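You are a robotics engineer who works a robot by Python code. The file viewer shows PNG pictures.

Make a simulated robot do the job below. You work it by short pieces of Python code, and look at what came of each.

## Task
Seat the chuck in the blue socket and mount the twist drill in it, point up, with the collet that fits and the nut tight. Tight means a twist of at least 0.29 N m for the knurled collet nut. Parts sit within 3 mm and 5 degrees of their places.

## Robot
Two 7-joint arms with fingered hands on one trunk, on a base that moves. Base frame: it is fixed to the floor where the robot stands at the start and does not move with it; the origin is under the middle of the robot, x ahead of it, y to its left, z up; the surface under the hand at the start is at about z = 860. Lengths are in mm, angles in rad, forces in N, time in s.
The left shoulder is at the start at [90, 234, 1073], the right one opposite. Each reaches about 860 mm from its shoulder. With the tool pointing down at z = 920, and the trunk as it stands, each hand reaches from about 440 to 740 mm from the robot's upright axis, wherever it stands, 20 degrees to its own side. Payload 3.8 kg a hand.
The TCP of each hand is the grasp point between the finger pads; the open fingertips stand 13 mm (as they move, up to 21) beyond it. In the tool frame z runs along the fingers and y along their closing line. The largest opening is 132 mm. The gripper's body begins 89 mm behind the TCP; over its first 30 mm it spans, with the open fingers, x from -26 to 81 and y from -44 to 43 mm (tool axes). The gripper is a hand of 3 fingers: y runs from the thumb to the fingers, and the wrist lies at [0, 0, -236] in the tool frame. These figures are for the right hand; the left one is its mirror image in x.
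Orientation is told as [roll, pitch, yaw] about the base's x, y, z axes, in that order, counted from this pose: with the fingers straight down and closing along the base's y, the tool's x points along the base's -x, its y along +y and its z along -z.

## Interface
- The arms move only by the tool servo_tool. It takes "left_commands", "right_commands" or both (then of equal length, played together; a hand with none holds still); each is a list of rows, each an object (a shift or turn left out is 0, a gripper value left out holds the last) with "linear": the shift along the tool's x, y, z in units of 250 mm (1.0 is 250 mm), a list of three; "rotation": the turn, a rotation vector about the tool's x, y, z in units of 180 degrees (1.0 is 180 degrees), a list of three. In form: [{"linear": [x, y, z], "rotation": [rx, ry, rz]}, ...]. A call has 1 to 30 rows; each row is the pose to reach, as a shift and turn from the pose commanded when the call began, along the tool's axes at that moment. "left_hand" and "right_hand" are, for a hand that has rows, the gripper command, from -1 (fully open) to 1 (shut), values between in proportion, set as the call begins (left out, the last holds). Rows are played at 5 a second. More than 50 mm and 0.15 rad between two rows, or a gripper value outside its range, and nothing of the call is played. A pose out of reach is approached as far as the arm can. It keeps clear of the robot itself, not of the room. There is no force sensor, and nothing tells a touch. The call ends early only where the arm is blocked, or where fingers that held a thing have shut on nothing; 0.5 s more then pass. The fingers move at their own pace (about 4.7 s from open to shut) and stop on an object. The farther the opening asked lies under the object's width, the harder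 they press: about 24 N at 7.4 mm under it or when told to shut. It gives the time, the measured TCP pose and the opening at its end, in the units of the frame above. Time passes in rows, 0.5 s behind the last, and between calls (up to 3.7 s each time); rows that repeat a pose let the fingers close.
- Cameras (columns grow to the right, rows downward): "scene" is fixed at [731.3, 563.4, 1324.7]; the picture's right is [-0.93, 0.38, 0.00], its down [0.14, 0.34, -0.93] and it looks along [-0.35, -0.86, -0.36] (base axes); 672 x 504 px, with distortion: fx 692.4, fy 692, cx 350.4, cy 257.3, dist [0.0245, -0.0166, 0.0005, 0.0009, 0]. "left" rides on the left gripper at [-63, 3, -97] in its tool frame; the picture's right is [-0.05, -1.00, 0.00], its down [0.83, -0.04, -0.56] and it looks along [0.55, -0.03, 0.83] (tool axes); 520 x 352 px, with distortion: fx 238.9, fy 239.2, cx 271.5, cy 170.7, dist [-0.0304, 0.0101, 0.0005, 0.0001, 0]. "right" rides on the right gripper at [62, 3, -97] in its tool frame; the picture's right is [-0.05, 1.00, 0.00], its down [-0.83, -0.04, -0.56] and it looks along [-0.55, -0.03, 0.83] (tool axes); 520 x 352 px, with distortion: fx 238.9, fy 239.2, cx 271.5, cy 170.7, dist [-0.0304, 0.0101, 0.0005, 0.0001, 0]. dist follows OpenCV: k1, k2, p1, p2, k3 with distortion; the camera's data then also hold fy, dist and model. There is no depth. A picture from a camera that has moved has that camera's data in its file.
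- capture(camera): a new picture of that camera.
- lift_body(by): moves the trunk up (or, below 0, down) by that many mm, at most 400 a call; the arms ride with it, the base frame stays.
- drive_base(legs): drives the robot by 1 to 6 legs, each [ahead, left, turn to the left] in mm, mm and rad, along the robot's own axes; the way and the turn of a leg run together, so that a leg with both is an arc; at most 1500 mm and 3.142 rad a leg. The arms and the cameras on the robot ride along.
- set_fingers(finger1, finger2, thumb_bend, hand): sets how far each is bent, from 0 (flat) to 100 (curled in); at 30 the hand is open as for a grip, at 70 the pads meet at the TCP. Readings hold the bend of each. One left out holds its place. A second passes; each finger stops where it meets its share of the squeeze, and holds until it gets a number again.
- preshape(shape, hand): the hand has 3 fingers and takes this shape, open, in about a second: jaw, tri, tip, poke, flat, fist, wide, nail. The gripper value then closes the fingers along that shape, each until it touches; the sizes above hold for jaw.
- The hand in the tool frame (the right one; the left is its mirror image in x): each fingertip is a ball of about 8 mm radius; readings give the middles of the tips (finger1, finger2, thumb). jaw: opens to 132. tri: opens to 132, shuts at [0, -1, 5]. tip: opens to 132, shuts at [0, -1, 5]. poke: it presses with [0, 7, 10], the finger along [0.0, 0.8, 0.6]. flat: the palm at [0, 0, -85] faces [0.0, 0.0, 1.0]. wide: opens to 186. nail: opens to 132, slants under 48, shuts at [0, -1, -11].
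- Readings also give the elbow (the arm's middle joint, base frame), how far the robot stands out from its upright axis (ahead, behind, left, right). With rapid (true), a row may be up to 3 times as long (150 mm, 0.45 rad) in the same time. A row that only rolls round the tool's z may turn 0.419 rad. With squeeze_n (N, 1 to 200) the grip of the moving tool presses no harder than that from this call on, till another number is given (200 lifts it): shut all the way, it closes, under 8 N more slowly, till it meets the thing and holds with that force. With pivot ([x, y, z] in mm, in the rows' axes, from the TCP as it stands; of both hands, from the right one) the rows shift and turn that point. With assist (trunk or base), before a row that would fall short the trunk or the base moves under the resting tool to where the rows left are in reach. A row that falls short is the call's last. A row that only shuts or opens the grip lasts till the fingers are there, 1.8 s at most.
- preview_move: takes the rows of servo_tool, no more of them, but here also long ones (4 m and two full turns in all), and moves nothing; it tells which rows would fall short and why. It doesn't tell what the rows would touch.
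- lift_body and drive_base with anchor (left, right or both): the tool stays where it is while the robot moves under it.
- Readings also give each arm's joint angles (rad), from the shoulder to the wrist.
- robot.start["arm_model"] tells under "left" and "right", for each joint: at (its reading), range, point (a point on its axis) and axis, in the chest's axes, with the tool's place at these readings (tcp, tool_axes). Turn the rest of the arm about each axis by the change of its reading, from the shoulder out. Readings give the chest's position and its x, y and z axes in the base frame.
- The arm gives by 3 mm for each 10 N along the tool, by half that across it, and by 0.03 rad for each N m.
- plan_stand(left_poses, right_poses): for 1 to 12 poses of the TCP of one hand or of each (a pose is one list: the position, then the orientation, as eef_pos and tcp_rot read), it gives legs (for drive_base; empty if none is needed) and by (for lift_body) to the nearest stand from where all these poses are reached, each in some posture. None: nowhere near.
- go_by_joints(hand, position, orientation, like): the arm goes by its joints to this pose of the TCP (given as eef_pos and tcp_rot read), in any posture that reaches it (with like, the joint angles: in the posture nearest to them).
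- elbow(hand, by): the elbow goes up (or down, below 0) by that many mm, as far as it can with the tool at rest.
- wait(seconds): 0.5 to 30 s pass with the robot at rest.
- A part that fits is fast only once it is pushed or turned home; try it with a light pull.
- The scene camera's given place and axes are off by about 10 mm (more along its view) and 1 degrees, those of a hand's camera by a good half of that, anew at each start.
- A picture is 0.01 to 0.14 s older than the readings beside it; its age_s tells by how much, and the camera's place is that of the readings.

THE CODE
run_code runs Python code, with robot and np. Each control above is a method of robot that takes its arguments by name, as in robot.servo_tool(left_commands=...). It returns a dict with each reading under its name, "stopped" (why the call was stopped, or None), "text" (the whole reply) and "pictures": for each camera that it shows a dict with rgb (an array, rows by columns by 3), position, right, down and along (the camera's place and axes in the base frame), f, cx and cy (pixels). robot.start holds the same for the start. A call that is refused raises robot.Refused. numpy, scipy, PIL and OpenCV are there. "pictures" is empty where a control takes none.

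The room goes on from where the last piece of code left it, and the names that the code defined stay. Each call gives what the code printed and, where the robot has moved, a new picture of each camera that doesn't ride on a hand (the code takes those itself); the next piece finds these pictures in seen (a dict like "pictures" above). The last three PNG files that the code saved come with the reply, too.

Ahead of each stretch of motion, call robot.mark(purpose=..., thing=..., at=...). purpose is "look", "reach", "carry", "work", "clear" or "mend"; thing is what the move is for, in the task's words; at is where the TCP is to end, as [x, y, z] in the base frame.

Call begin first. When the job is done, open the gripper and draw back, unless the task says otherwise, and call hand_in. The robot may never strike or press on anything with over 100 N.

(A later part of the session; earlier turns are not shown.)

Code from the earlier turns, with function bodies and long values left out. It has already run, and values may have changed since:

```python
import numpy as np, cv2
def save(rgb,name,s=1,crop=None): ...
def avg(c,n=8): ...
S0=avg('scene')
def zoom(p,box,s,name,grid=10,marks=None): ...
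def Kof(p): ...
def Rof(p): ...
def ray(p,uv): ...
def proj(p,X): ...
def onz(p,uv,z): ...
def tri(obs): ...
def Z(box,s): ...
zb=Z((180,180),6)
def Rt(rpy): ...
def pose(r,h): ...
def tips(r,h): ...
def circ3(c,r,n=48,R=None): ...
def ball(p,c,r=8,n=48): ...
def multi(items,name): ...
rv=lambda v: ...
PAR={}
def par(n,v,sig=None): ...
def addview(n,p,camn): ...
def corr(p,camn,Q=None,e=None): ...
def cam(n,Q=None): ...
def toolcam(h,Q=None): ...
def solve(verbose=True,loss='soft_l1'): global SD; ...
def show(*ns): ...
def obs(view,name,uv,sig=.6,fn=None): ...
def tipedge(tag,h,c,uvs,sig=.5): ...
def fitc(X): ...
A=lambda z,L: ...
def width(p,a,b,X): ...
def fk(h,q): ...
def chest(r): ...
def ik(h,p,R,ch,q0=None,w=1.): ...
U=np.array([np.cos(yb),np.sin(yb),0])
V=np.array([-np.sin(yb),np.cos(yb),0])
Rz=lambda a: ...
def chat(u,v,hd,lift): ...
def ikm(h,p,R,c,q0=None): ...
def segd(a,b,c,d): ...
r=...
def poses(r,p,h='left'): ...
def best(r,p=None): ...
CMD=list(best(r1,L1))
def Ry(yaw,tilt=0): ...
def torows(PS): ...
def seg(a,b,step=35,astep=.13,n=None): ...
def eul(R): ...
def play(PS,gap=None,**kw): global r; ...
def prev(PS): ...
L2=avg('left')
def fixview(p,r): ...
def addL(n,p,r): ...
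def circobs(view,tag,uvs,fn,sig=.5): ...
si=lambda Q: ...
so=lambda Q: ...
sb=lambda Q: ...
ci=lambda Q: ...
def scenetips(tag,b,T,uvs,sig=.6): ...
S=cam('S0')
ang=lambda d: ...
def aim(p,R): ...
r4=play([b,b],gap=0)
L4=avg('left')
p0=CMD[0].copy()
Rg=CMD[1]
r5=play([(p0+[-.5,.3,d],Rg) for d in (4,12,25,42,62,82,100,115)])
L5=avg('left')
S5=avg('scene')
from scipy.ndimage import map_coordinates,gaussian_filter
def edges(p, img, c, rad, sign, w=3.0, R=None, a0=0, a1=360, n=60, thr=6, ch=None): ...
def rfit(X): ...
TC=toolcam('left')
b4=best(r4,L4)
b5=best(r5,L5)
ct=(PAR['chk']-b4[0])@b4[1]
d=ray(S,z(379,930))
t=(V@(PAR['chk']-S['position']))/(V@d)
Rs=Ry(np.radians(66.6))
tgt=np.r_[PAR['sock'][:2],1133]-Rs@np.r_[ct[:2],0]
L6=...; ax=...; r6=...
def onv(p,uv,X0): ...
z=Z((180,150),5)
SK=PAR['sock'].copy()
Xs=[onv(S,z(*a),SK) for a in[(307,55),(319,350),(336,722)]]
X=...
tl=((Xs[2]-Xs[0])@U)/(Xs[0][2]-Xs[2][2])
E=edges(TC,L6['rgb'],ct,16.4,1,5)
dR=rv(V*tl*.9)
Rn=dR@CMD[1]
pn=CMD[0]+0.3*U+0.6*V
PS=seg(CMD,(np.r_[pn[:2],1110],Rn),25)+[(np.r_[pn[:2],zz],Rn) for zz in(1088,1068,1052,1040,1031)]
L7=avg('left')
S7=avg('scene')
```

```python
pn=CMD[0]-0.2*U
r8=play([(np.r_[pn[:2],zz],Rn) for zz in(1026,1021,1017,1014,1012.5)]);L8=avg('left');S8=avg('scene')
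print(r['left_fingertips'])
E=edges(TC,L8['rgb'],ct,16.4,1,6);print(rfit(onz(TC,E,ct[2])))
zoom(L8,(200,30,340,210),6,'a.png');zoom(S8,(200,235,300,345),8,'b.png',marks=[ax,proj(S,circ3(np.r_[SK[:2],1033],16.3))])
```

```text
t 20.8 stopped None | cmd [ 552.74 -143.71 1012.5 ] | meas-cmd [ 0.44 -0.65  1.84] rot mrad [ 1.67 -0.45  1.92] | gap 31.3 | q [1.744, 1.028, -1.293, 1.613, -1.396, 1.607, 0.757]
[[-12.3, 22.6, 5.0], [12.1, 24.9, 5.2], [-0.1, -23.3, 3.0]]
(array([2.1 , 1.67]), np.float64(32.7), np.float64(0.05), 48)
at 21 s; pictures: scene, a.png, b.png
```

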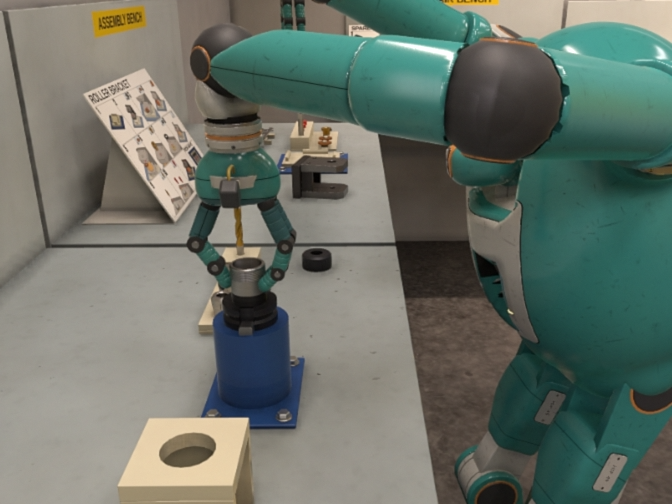

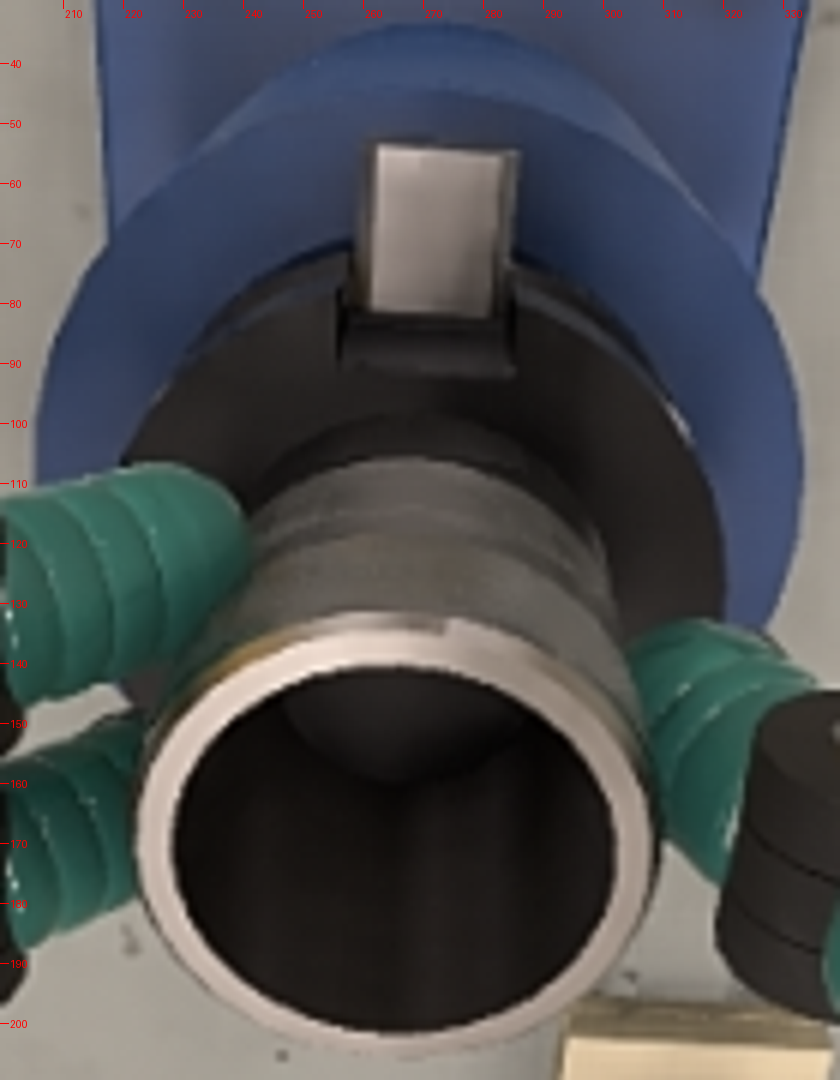

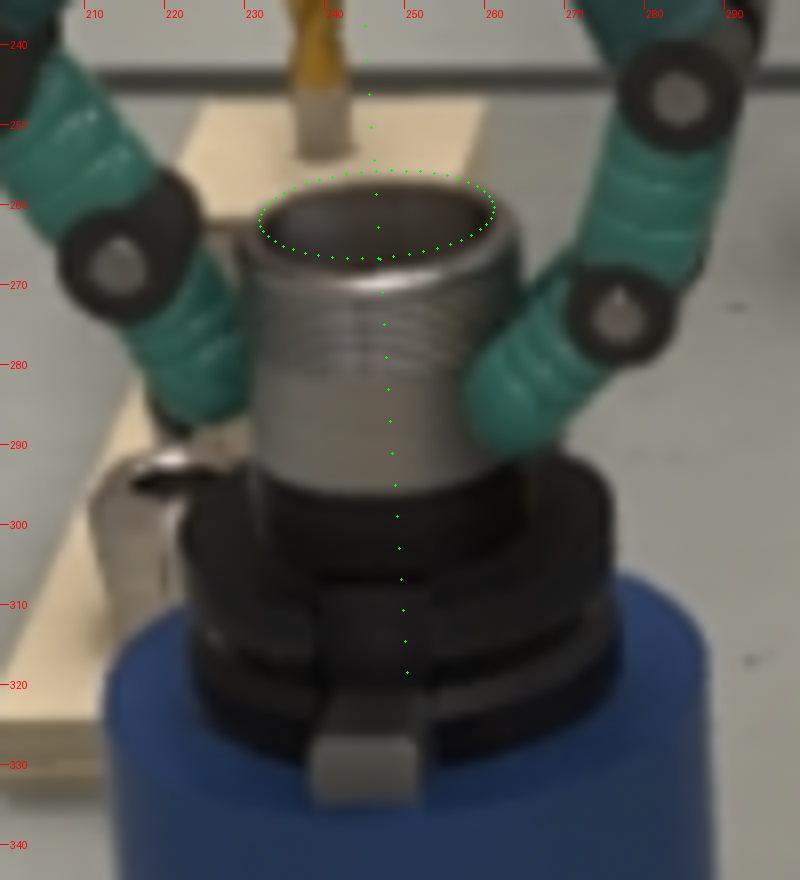

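```python
p0=CMD[0].copy()
robot.mark(purpose='clear',thing='chuck',at=[p0[0],p0[1],1062])
play([(p0,Rn)],gap=66)
C1=PAR['c1'].copy();tg=np.r_[C1[:2],955]
robot.mark(purpose='reach',thing='collet',at=list(tg))
PS=[(p0+[0,0,14],Rn),(p0+[0,0,36],Rs),(p0+[0,0,52]-12*V,Rs),(p0+[0,0,56]-42*V+6*U,Rs)]
PS+=seg(PS[-1],(tg+[0,0,25]+12*V,Rs),38);PS+=[(tg+[0,0,8]+2*V,Rs),(tg,Rs)]
r9=play(PS);L9=avg('left');S9=avg('scene');addL('L9',L9,r9)
save(L9['rgb'],'a.png',2);zoom(L9,(205,60,325,220),7,'b.png',marks=[proj(cam('L9'),circ3(C1,6))]);zoom(S9,(200,235,300,345),8,'c.png',marks=[proj(S,circ3(np.r_[SK[:2],1031.7],16.3))])
```

```text
t 22.6 stopped None | cmd [ 552.74 -143.71 1012.5 ] | meas-cmd [-0.85 -0.3  -1.  ] rot mrad [1.76 1.07 1.64] | gap 65.2 | q [1.738, 1.028, -1.293, 1.616, -1.398, 1.604, 0.759]
t 25.8 stopped None | cmd [ 496.91 -443.98  955.  ] | meas-cmd [-1.31 -0.87  0.88] rot mrad [ 2.74 -2.65  0.27] | gap 65.2 | q [1.902, 0.136, -1.379, 0.864, -1.45, 1.525, 0.901]
at 26 s; pictures: scene, a.png, b.png, c.png
```

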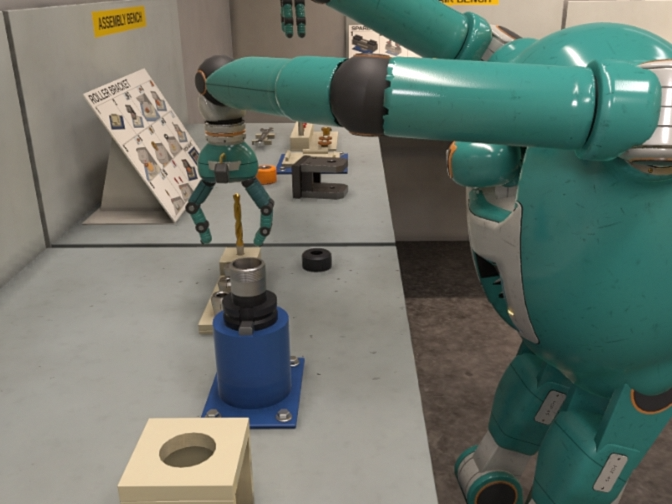

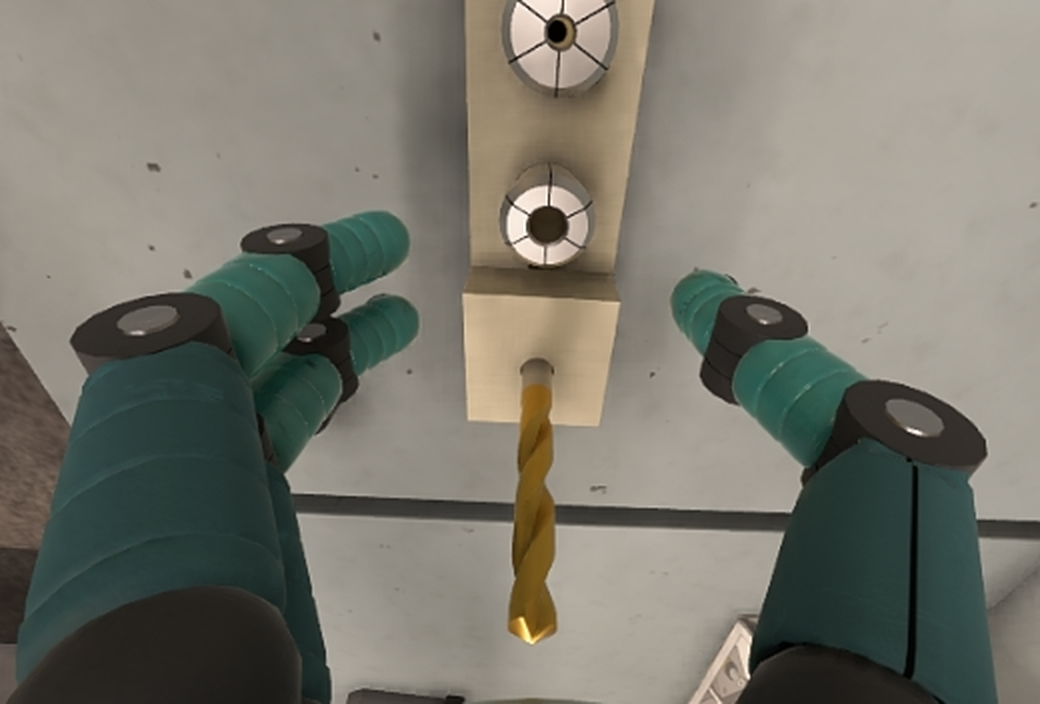

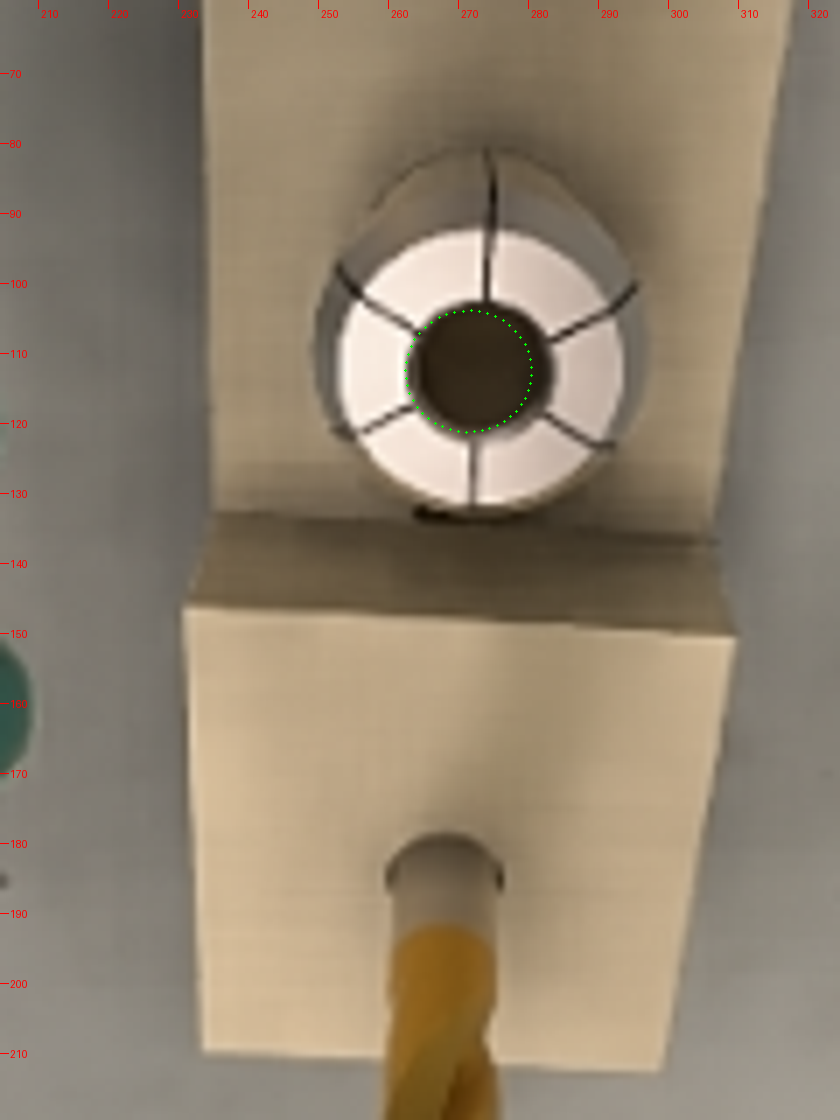

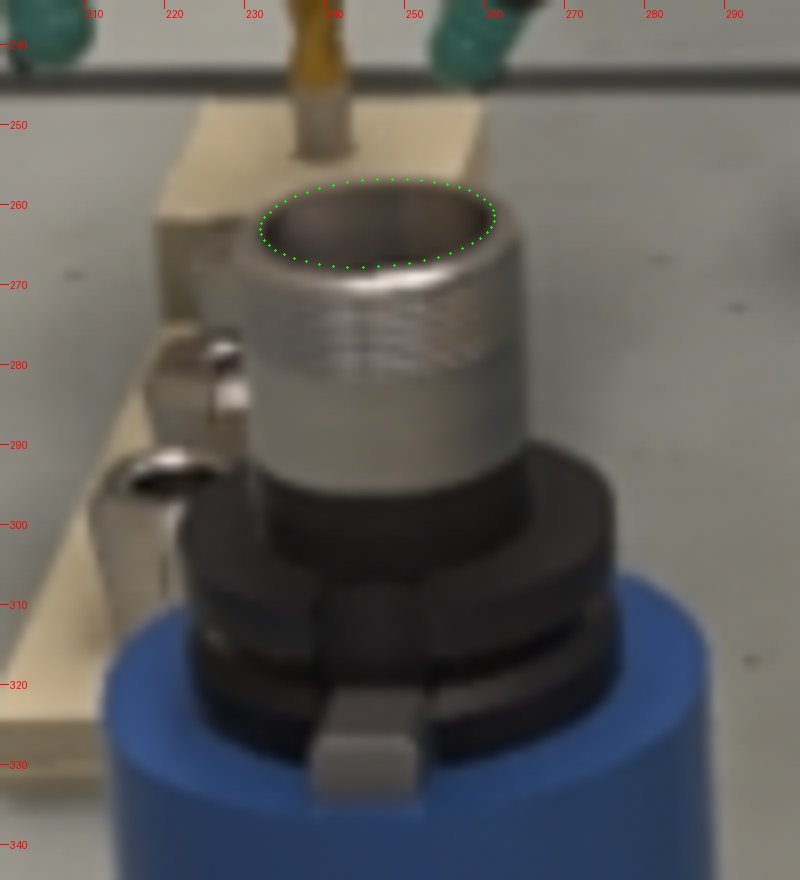

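```python
z=Z((205,60),7)
for k,a in[('c1',(480,370)),('blkB',(183,606)),('blkC',(738,637)),('blkA',(203,1052)),('blkD',(663,1072))]: obs('L9',k,z(*a),.35)
par('dtip',[472,-500,1008]);obs('L9','dtip',[265.3,321.3],1.2);obs('S0','dtip',zb(339,76),.7)
solve(False);show('left','c1','dtip','sock','nut','v_L9');S=cam('S0');TC=toolcam('left');p=cam('L9')
dc=np.mean([PAR['blk'+k] for k in 'ABCD'],0);print(dc)
C1=PAR['c1'].copy()
print('bore incl chamfer',rfit(onz(p,edges(p,L9['rgb'],C1,6.5,1,3),C1[2])),'bore',width(p,z(416,368),z(546,372),C1),'top',rfit(onz(p,edges(p,L9['rgb'],C1,13.5,-1,3),C1[2])),'od',width(p,z(312,345),z(652,360),C1-[0,0,4]))
print('c2',rfit(onz(p,edges(p,L9['rgb'],PAR['c2'],4.5,1,4),C1[2])))
print('shank',width(p,z(392,905),z(497,910),dc+[0,0,6]),'hole',width(p,z(385,878),z(504,882),dc), onz(p,z(444,880),dc[2]))
print('flute start',onv(S,zb(361,398),dc))
zoom(S0,(205,255,255,320),16,'a.png',marks=[proj(S,circ3(PAR['c3']+[0,0,d],rr)) for d,rr in[(0,13.5),(-4,16.4),(-30,13)]])
zoom(L2,(410,0,520,50),10,'b.png',marks=[proj(cam('L2'),circ3(PAR['c3']+[0,0,d],rr)) for d,rr in[(0,13.5),(-4,16.4),(-30,13)]])
```

```text
code6:46: RuntimeWarning: invalid value encountered in sqrt
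  SD=un(np.sqrt(np.diag(np.linalg.pinv(s.jac.T@s.jac))))
left [ 0.44  7.95 -2.85 -3.21  2.67 -6.  ] +- [0.49 0.57 0.6  2.6  2.2  1.61]
c1 [ 497.5  -444.03  905.76] +- [0.53 0.6  1.08]
dtip [ 471.6  -503.27 1006.82] +- [2.4  6.57 2.89]
sock [ 550.25 -145.81  961.14] +- [0.4  0.49 0.58]
nut [ 340.46 -490.35  886.3 ] +- [0.69 0.72 1.  ]
v_L9 [-0.33  0.13  0.12  0.02  0.32 -0.21] +- [0.45 0.45 0.47 1.16 1.19 1.18]
[ 472.5  -501.58  900.05]
bore incl chamfer (array([ 497.47, -444.42]), np.float64(14.3), np.float64(0.07), 47) bore 12.419867341038138 top (array([ 497.45, -444.39]), np.float64(27.2), np.float64(0.06), 48) od 33.0377670643513
c2 (array([ 519.58, -393.8 ]), np.float64(8.9), np.float64(0.05), 48)
shank 12.18591376109178 hole 14.155265011870325 [ 471.27 -504.01  900.05]
flute start [ 471.87 -501.43  914.64]
at 26 s; pictures: a.png, b.png
```

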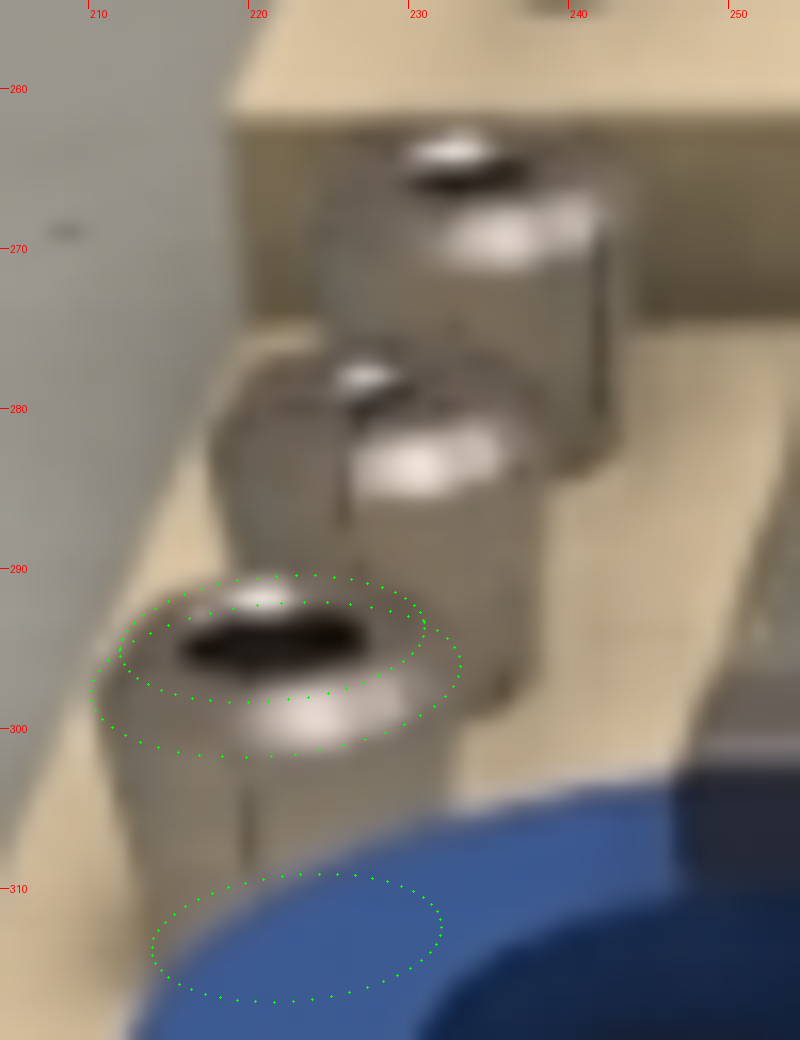

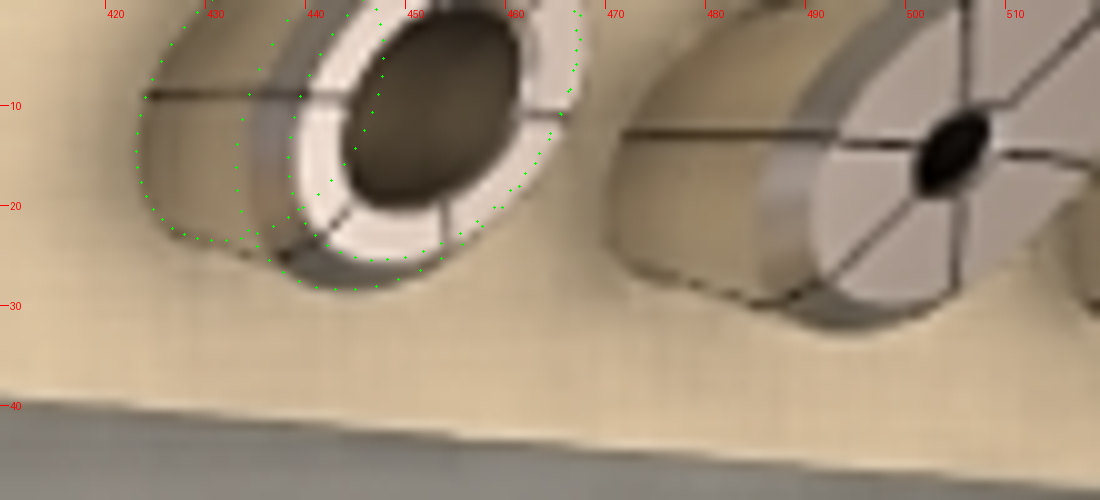

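```python
C1[:2]=[497.46,-444.3]
OFF=np.array([-1.4,-.8,0.6]);ROFF=np.array([2.5,-2.5,0])*1e-3
g=np.r_[C1[:2],901.5]-Rs@[0,1.4,0]
robot.mark(purpose='reach',thing='collet',at=list(g))
b=aim(g,Rs)
play([aim(g+[0,0,d],Rs) for d in(35,16,5,0)],gap=48)
r10=play([b],gap=0,squeeze_n=10);L10=avg('left');S10=avg('scene');print(r['left_fingertips'],r['left_bend'])
zoom(L10,(180,90,360,250),6,'a.png')
```

```text
t 27.1 stopped None | cmd [ 500.14 -444.06  900.9 ] | meas-cmd [-1.03 -0.37 -0.07] rot mrad [-2.8  -2.39  0.52] | gap 46.4 | q [1.819, 0.099, -1.421, 0.829, -1.491, 1.442, 0.88]
t 28.9 stopped None | cmd [ 500.14 -444.06  900.9 ] | meas-cmd [-0.6  -0.21  0.21] rot mrad [-2.73 -2.22  2.19] | gap 26.0 | q [1.819, 0.101, -1.421, 0.829, -1.491, 1.442, 0.88]
[[-12.2, 21.8, 4.8], [11.2, 21.4, 5.2], [0.5, -20.3, 3.7]] [62.0, 62.0, 63.0]
at 29 s; pictures: scene, a.png
```

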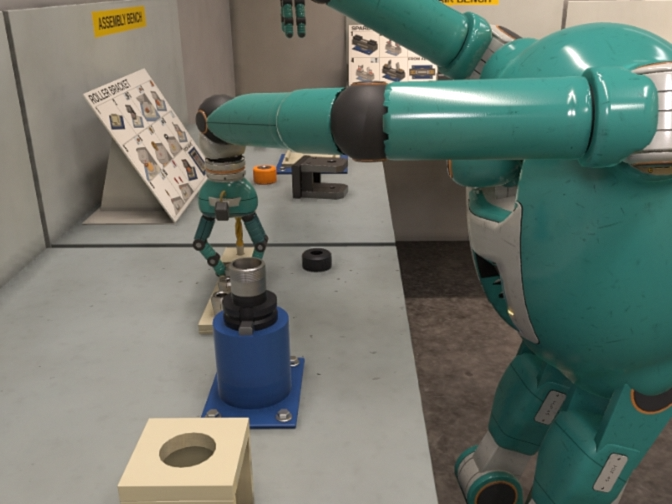

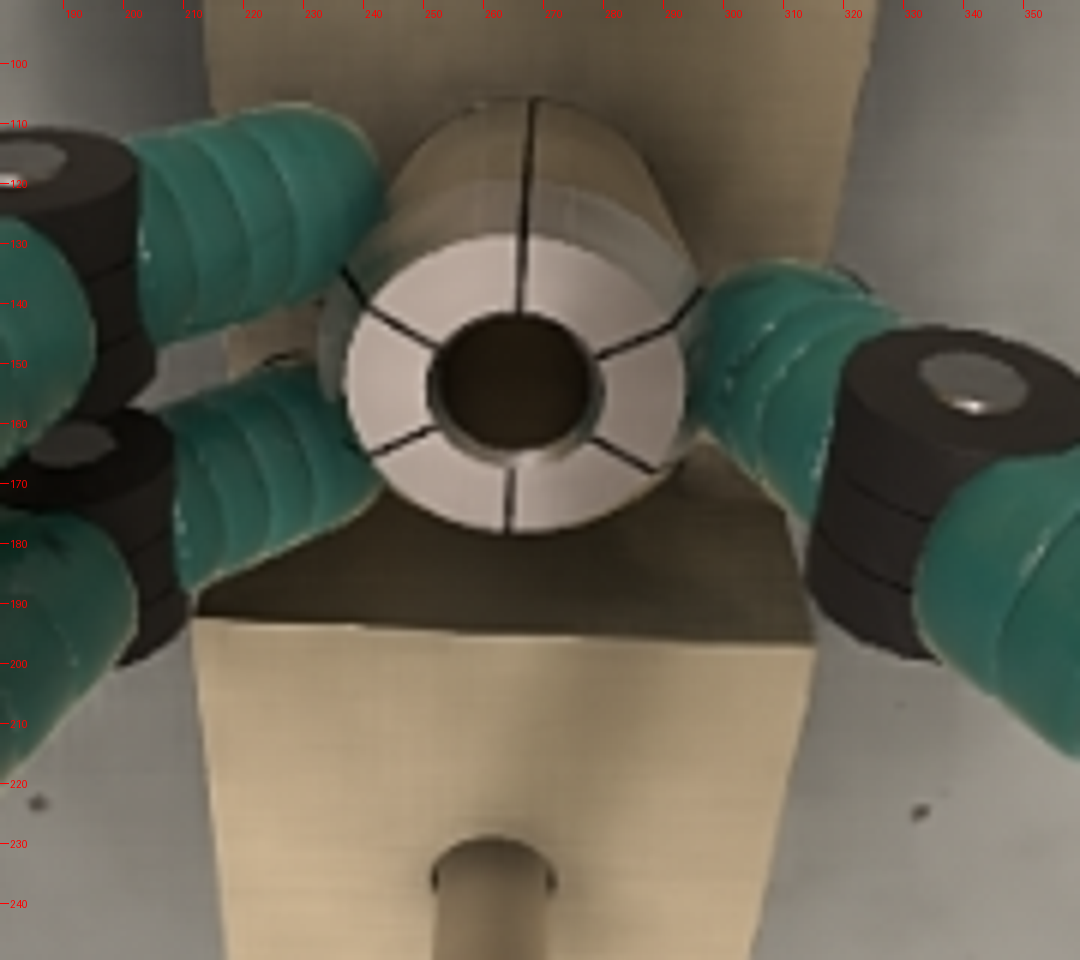

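```python
b10=best(r10,L10);co=(C1-b10[0])@b10[1];print(co)
def colfit(L): return rfit(onz(TC,edges(TC,L['rgb'],co,13.6,-1,5),co[2]))
print(colfit(L10));co[:2]=colfit(L10)[0]
SK=PAR['sock'].copy()
OFF=np.array([-.6,-.3,-1.5]);ROFF=np.array([0,2,0])*1e-3
tg=np.r_[SK[:2],1078]-Rs@np.r_[co[:2],0]
robot.mark(purpose='carry',thing='collet',at=list(tg))
p0,Rg=CMD[0].copy(),CMD[1]
PS=[(p0+[0,0,d],Rg) for d in(6,16,32,55)]+[(p0+[0,0,85]+18*V,Rg)]
PS+=seg(PS[-1],aim(tg+[0,0,2]-65*V+14*U,Rs),38)+[aim(tg+[0,0,6]-32*V+6*U,Rs),aim(tg+[0,0,4]-8*V+U,Rs),aim(tg,Rs)]
r11=play(PS);L11=avg('left');S11=avg('scene');print(colfit(L11))
ax=proj(S,[np.r_[SK[:2],z] for z in range(961,1200,5)])
zoom(L11,(190,40,350,200),7,'a.png');zoom(S11,(205,200,290,300),10,'b.png',marks=[ax])
```

```text
[ 0.88  1.9  -4.65]
(array([-0.16,  2.09]), np.float64(27.1), np.float64(0.07), 46)
t 32.3 stopped None | cmd [ 552.7  -146.48 1079.5 ] | meas-cmd [ 1.11  0.89 -0.96] rot mrad [-0.1  -2.34 -0.2 ] | gap 26.0 | q [1.845, 1.04, -1.244, 1.567, -1.333, 1.71, 0.744]
(array([-0.36,  1.89]), np.float64(27.1), np.float64(0.06), 50)
at 32 s; pictures: scene, a.png, b.png
```

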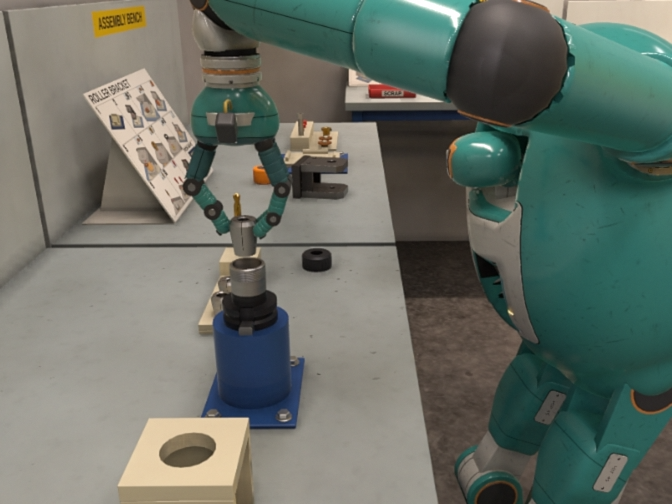

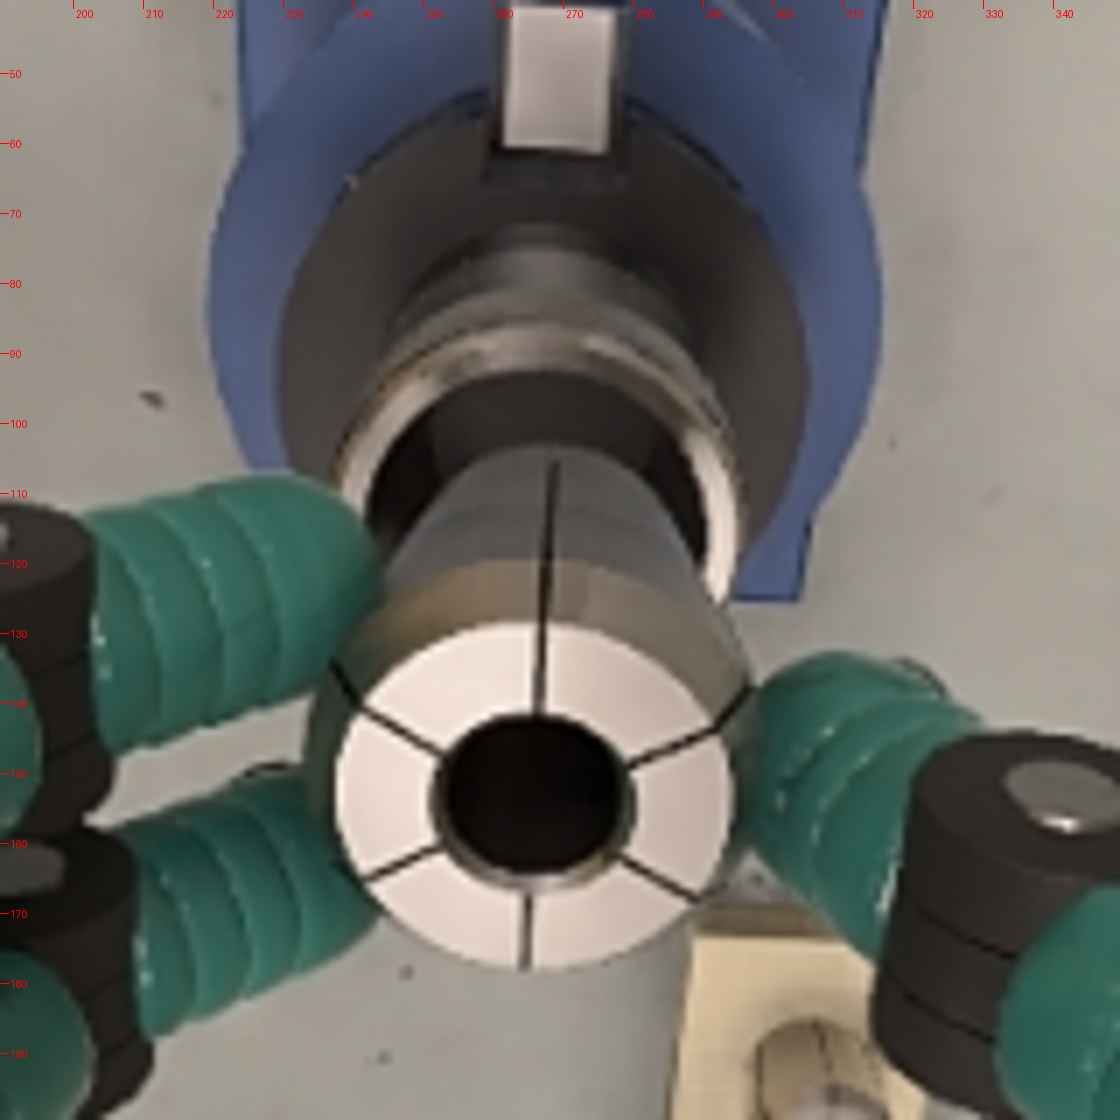

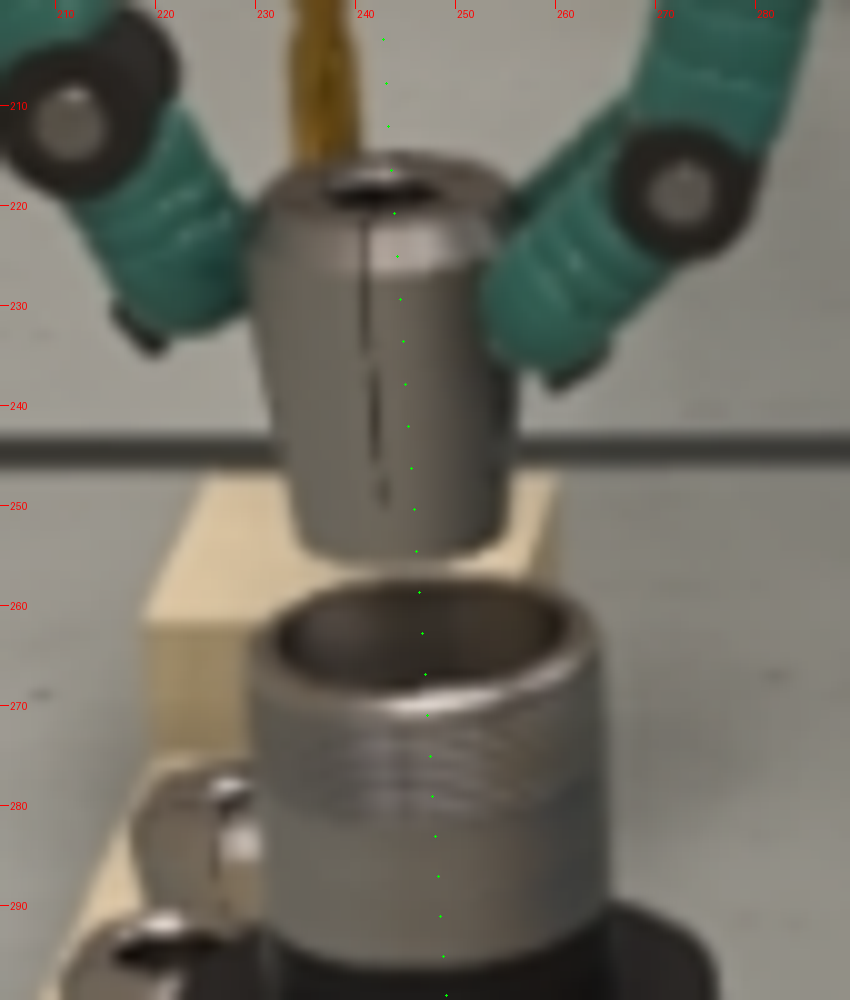

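```python
b11=best(r11,L11);CT=np.r_[SK[:2],1031.6];ctl=(CT-b11[0])@b11[1]
f=rfit(onz(TC,edges(TC,L11['rgb'],ctl,16.35,1,4,a0=105,a1=265,n=40),ctl[2]));print(ctl,f)
z=Z((205,200),10)
print([((onv(S,z(*a),SK)-SK)@U,onv(S,z(*a),SK)[2]) for a in[(383,187),(402,525),(420,630)]])
co[:2]=colfit(L11)[0]
d=b11[1]@np.r_[f[0]-co[:2],0];print(d@U,d@V)
pn=CMD[0]+d
robot.mark(purpose='carry',thing='collet',at=[pn[0],pn[1],1044])
r12=play([(np.r_[pn[:2],zz],CMD[1]) for zz in(1070,1058,1049,1044.5)]);L12=avg('left');S12=avg('scene');print(colfit(L12))
zoom(L12,(190,40,350,200),6,'a.png');zoom(S12,(205,200,290,300),10,'b.png',marks=[ax])
```

```text
[ 1.69  3.38 46.92] (array([0.84, 2.66]), np.float64(32.4), np.float64(0.05), 31)
[(np.float64(1.061311695712303), np.float64(1084.1195716825384)), (np.float64(1.4351046359881627), np.float64(1044.283010110398)), (np.float64(0.22787401008480862), np.float64(1031.4927989010484))]
-0.7717229134260792 -1.1941324272905915
t 33.5 stopped None | cmd [ 551.52 -147.28 1044.5 ] | meas-cmd [ 0.3  -1.4  -0.92] rot mrad [ 2.27 -0.79 -0.31] | gap 26.0 | q [1.791, 1.033, -1.279, 1.604, -1.367, 1.641, 0.759]
(array([-0.37,  1.92]), np.float64(27.1), np.float64(0.05), 46)
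at 34 s; pictures: scene, a.png, b.png
```

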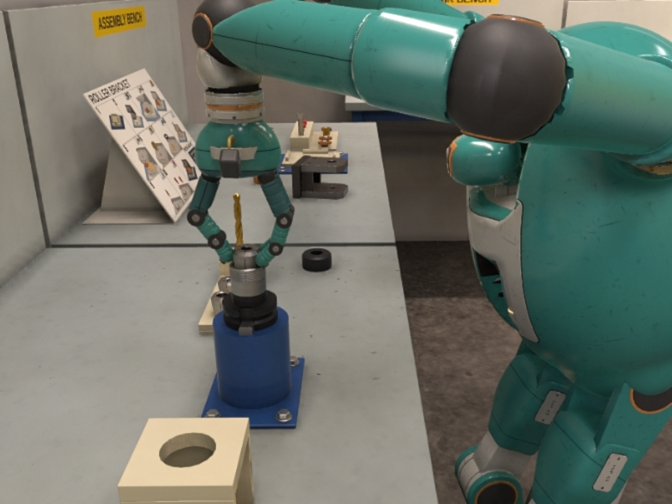

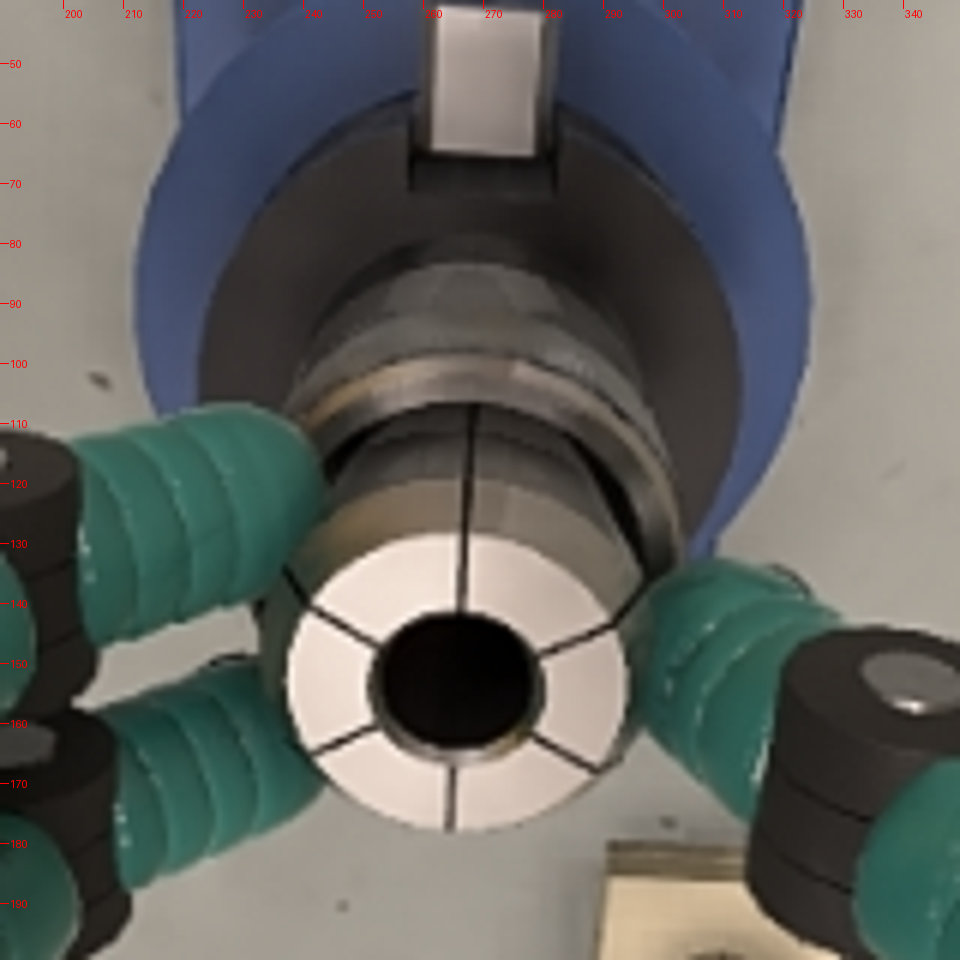

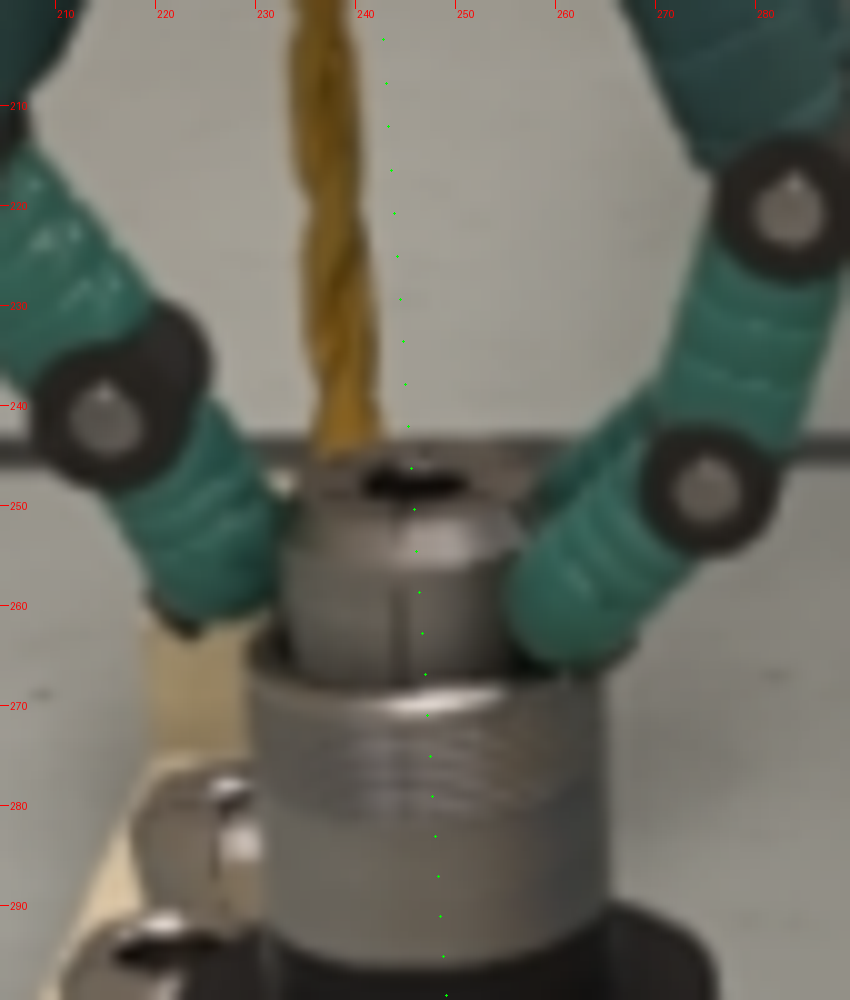

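```python
p0,Rg=CMD[0].copy(),CMD[1]
robot.mark(purpose='clear',thing='collet',at=[p0[0],p0[1],1072])
r13=play([(p0,Rg),(p0,Rg),(p0+[0,0,1],Rg),(p0+[0,0,5],Rg),(p0+[0,0,16],Rg),(p0+[0,0,28],Rg)],gap=76);L13=avg('left');S13=avg('scene')
zoom(L13,(190,40,350,200),6,'a.png');zoom(S13,(205,200,290,300),10,'b.png',marks=[ax])
```

```text
t 36.3 stopped None | cmd [ 551.52 -147.28 1072.5 ] | meas-cmd [ 0.42 -0.96 -0.84] rot mrad [-0.35 -2.96  1.25] | gap 75.7 | q [1.834, 1.035, -1.258, 1.574, -1.337, 1.689, 0.75]
at 36 s; pictures: scene, a.png, b.png
```

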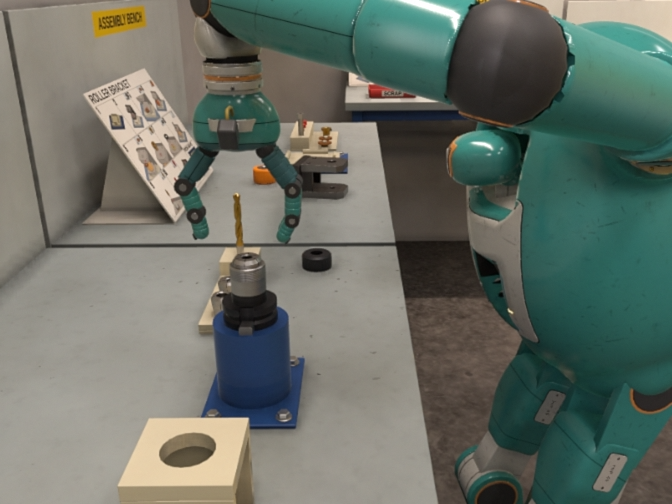

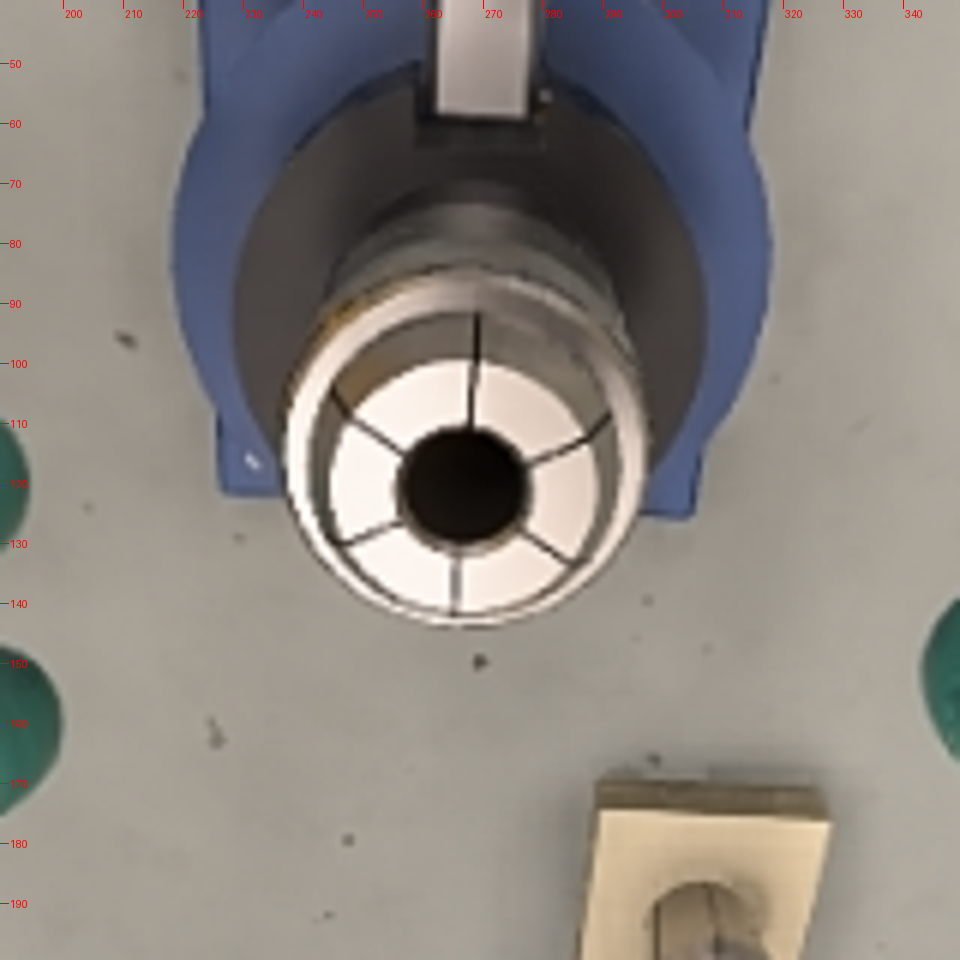

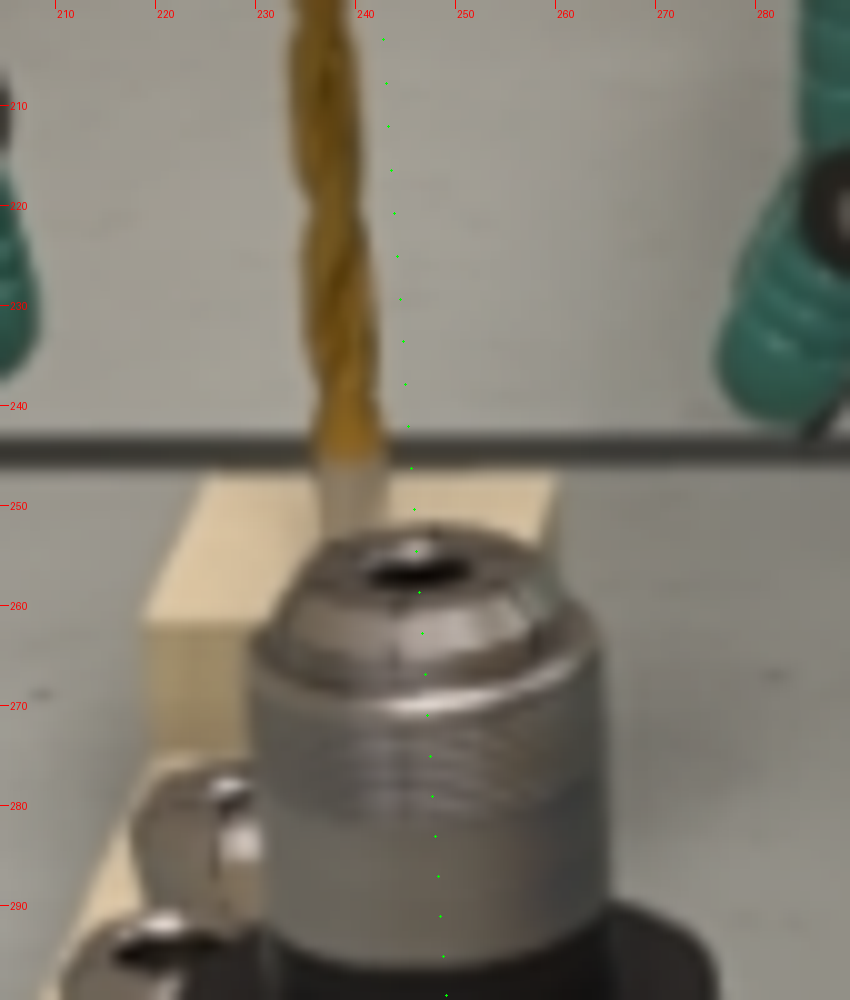

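```python
b13=best(r13,L13);addL('L13',L13,r13)
COL=np.r_[SK[:2],1038.3];p=cam('L13');print(rfit(onz(p,edges(p,L13['rgb'],COL,7.1,1,4),COL[2])))
NU=PAR['nut'].copy();tg=np.r_[NU[:2],920]
robot.mark(purpose='reach',thing='collet nut',at=[NU[0],NU[1],880])
PS=[(CMD[0]-25*V-3*U+[0,0,3],Rs),(CMD[0]-62*V-9*U+[0,0,-2],Rs)]
PS+=seg(PS[-1],(tg+[0,0,22]+14*V+2*U,Rs),40)+[(tg+[0,0,7]+3*V,Rs),(tg,Rs)]
r14=play(PS);L14=avg('left');S14=avg('scene');addL('L14',L14,r14);p=cam('L14')
zoom(L14,(200,60,340,190),8,'a.png',marks=[proj(p,circ3(NU,10.9)),proj(p,circ3(NU-[0,0,2],26))])
```

```text
(array([ 550.75, -146.06]), np.float64(14.1), np.float64(0.08), 45)
t 39.2 stopped None | cmd [ 340.46 -490.35  920.  ] | meas-cmd [-1.02  0.24  0.08] rot mrad [-1.57  0.95  1.9 ] | gap 75.7 | q [1.909, 0.024, -1.414, 1.22, -1.48, 1.433, 1.365]
at 39 s; pictures: scene, a.png
```

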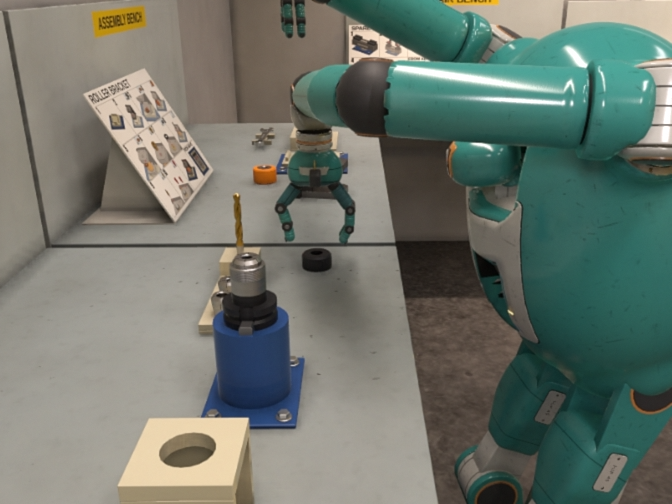

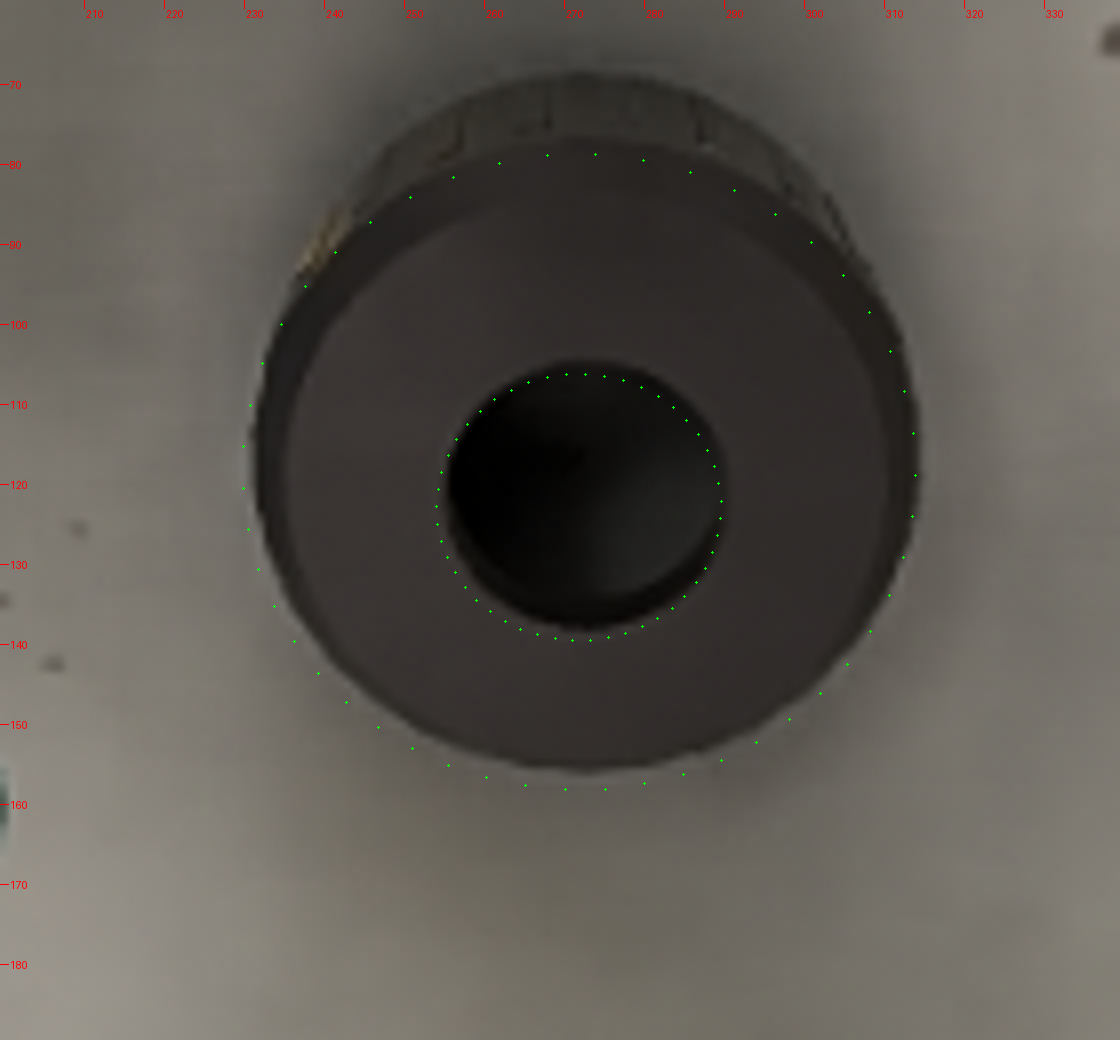

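```python
f=rfit(onz(p,edges(p,L14['rgb'],NU,10.9,1,4,thr=3),NU[2]));print(f)
NU[:2]=f[0]
OFF=np.array([-1,0,0.2]);ROFF=np.array([-2,0,0])*1e-3
g=np.r_[NU[:2],879]-Rs@[0,1.4,0]
b=aim(g,Rs)
play([aim(g+[0,0,d],Rs) for d in(22,7,0)],gap=66)
r15=play([b],gap=0,squeeze_n=14);L15=avg('left');S15=avg('scene');print(r['left_fingertips'],r['left_bend'])
b15=best(r15,L15);no=(NU-b15[0])@b15[1];print(no)
def nutfit(L): return rfit(onz(TC,edges(TC,L['rgb'],no,10.9,1,5,thr=3),no[2]))
print(nutfit(L15))
zoom(L15,(170,60,370,230),5,'a.png')
```

```text
(array([ 341.37, -489.62]), np.float64(21.7), np.float64(0.08), 56)
t 40.3 stopped None | cmd [ 343.66 -490.17  878.8 ] | meas-cmd [-0.2  -0.77  0.03] rot mrad [-4.86 -0.15 -0.08] | gap 62.7 | q [1.847, -0.009, -1.468, 1.182, -1.524, 1.375, 1.346]
t 41.7 stopped None | cmd [ 343.66 -490.17  878.8 ] | meas-cmd [ 0.51 -0.68  0.25] rot mrad [-5.3  -0.41  0.99] | gap 44.7 | q [1.848, -0.007, -1.468, 1.182, -1.524, 1.375, 1.346]
[[-12.5, 30.8, 5.3], [12.5, 31.6, 5.4], [0.0, -30.1, 4.0]] [56.0, 56.0, 57.0]
[-0.01  3.05 -7.25]
(array([0.54, 1.51]), np.float64(21.9), np.float64(0.05), 51)
at 42 s; pictures: scene, a.png
```

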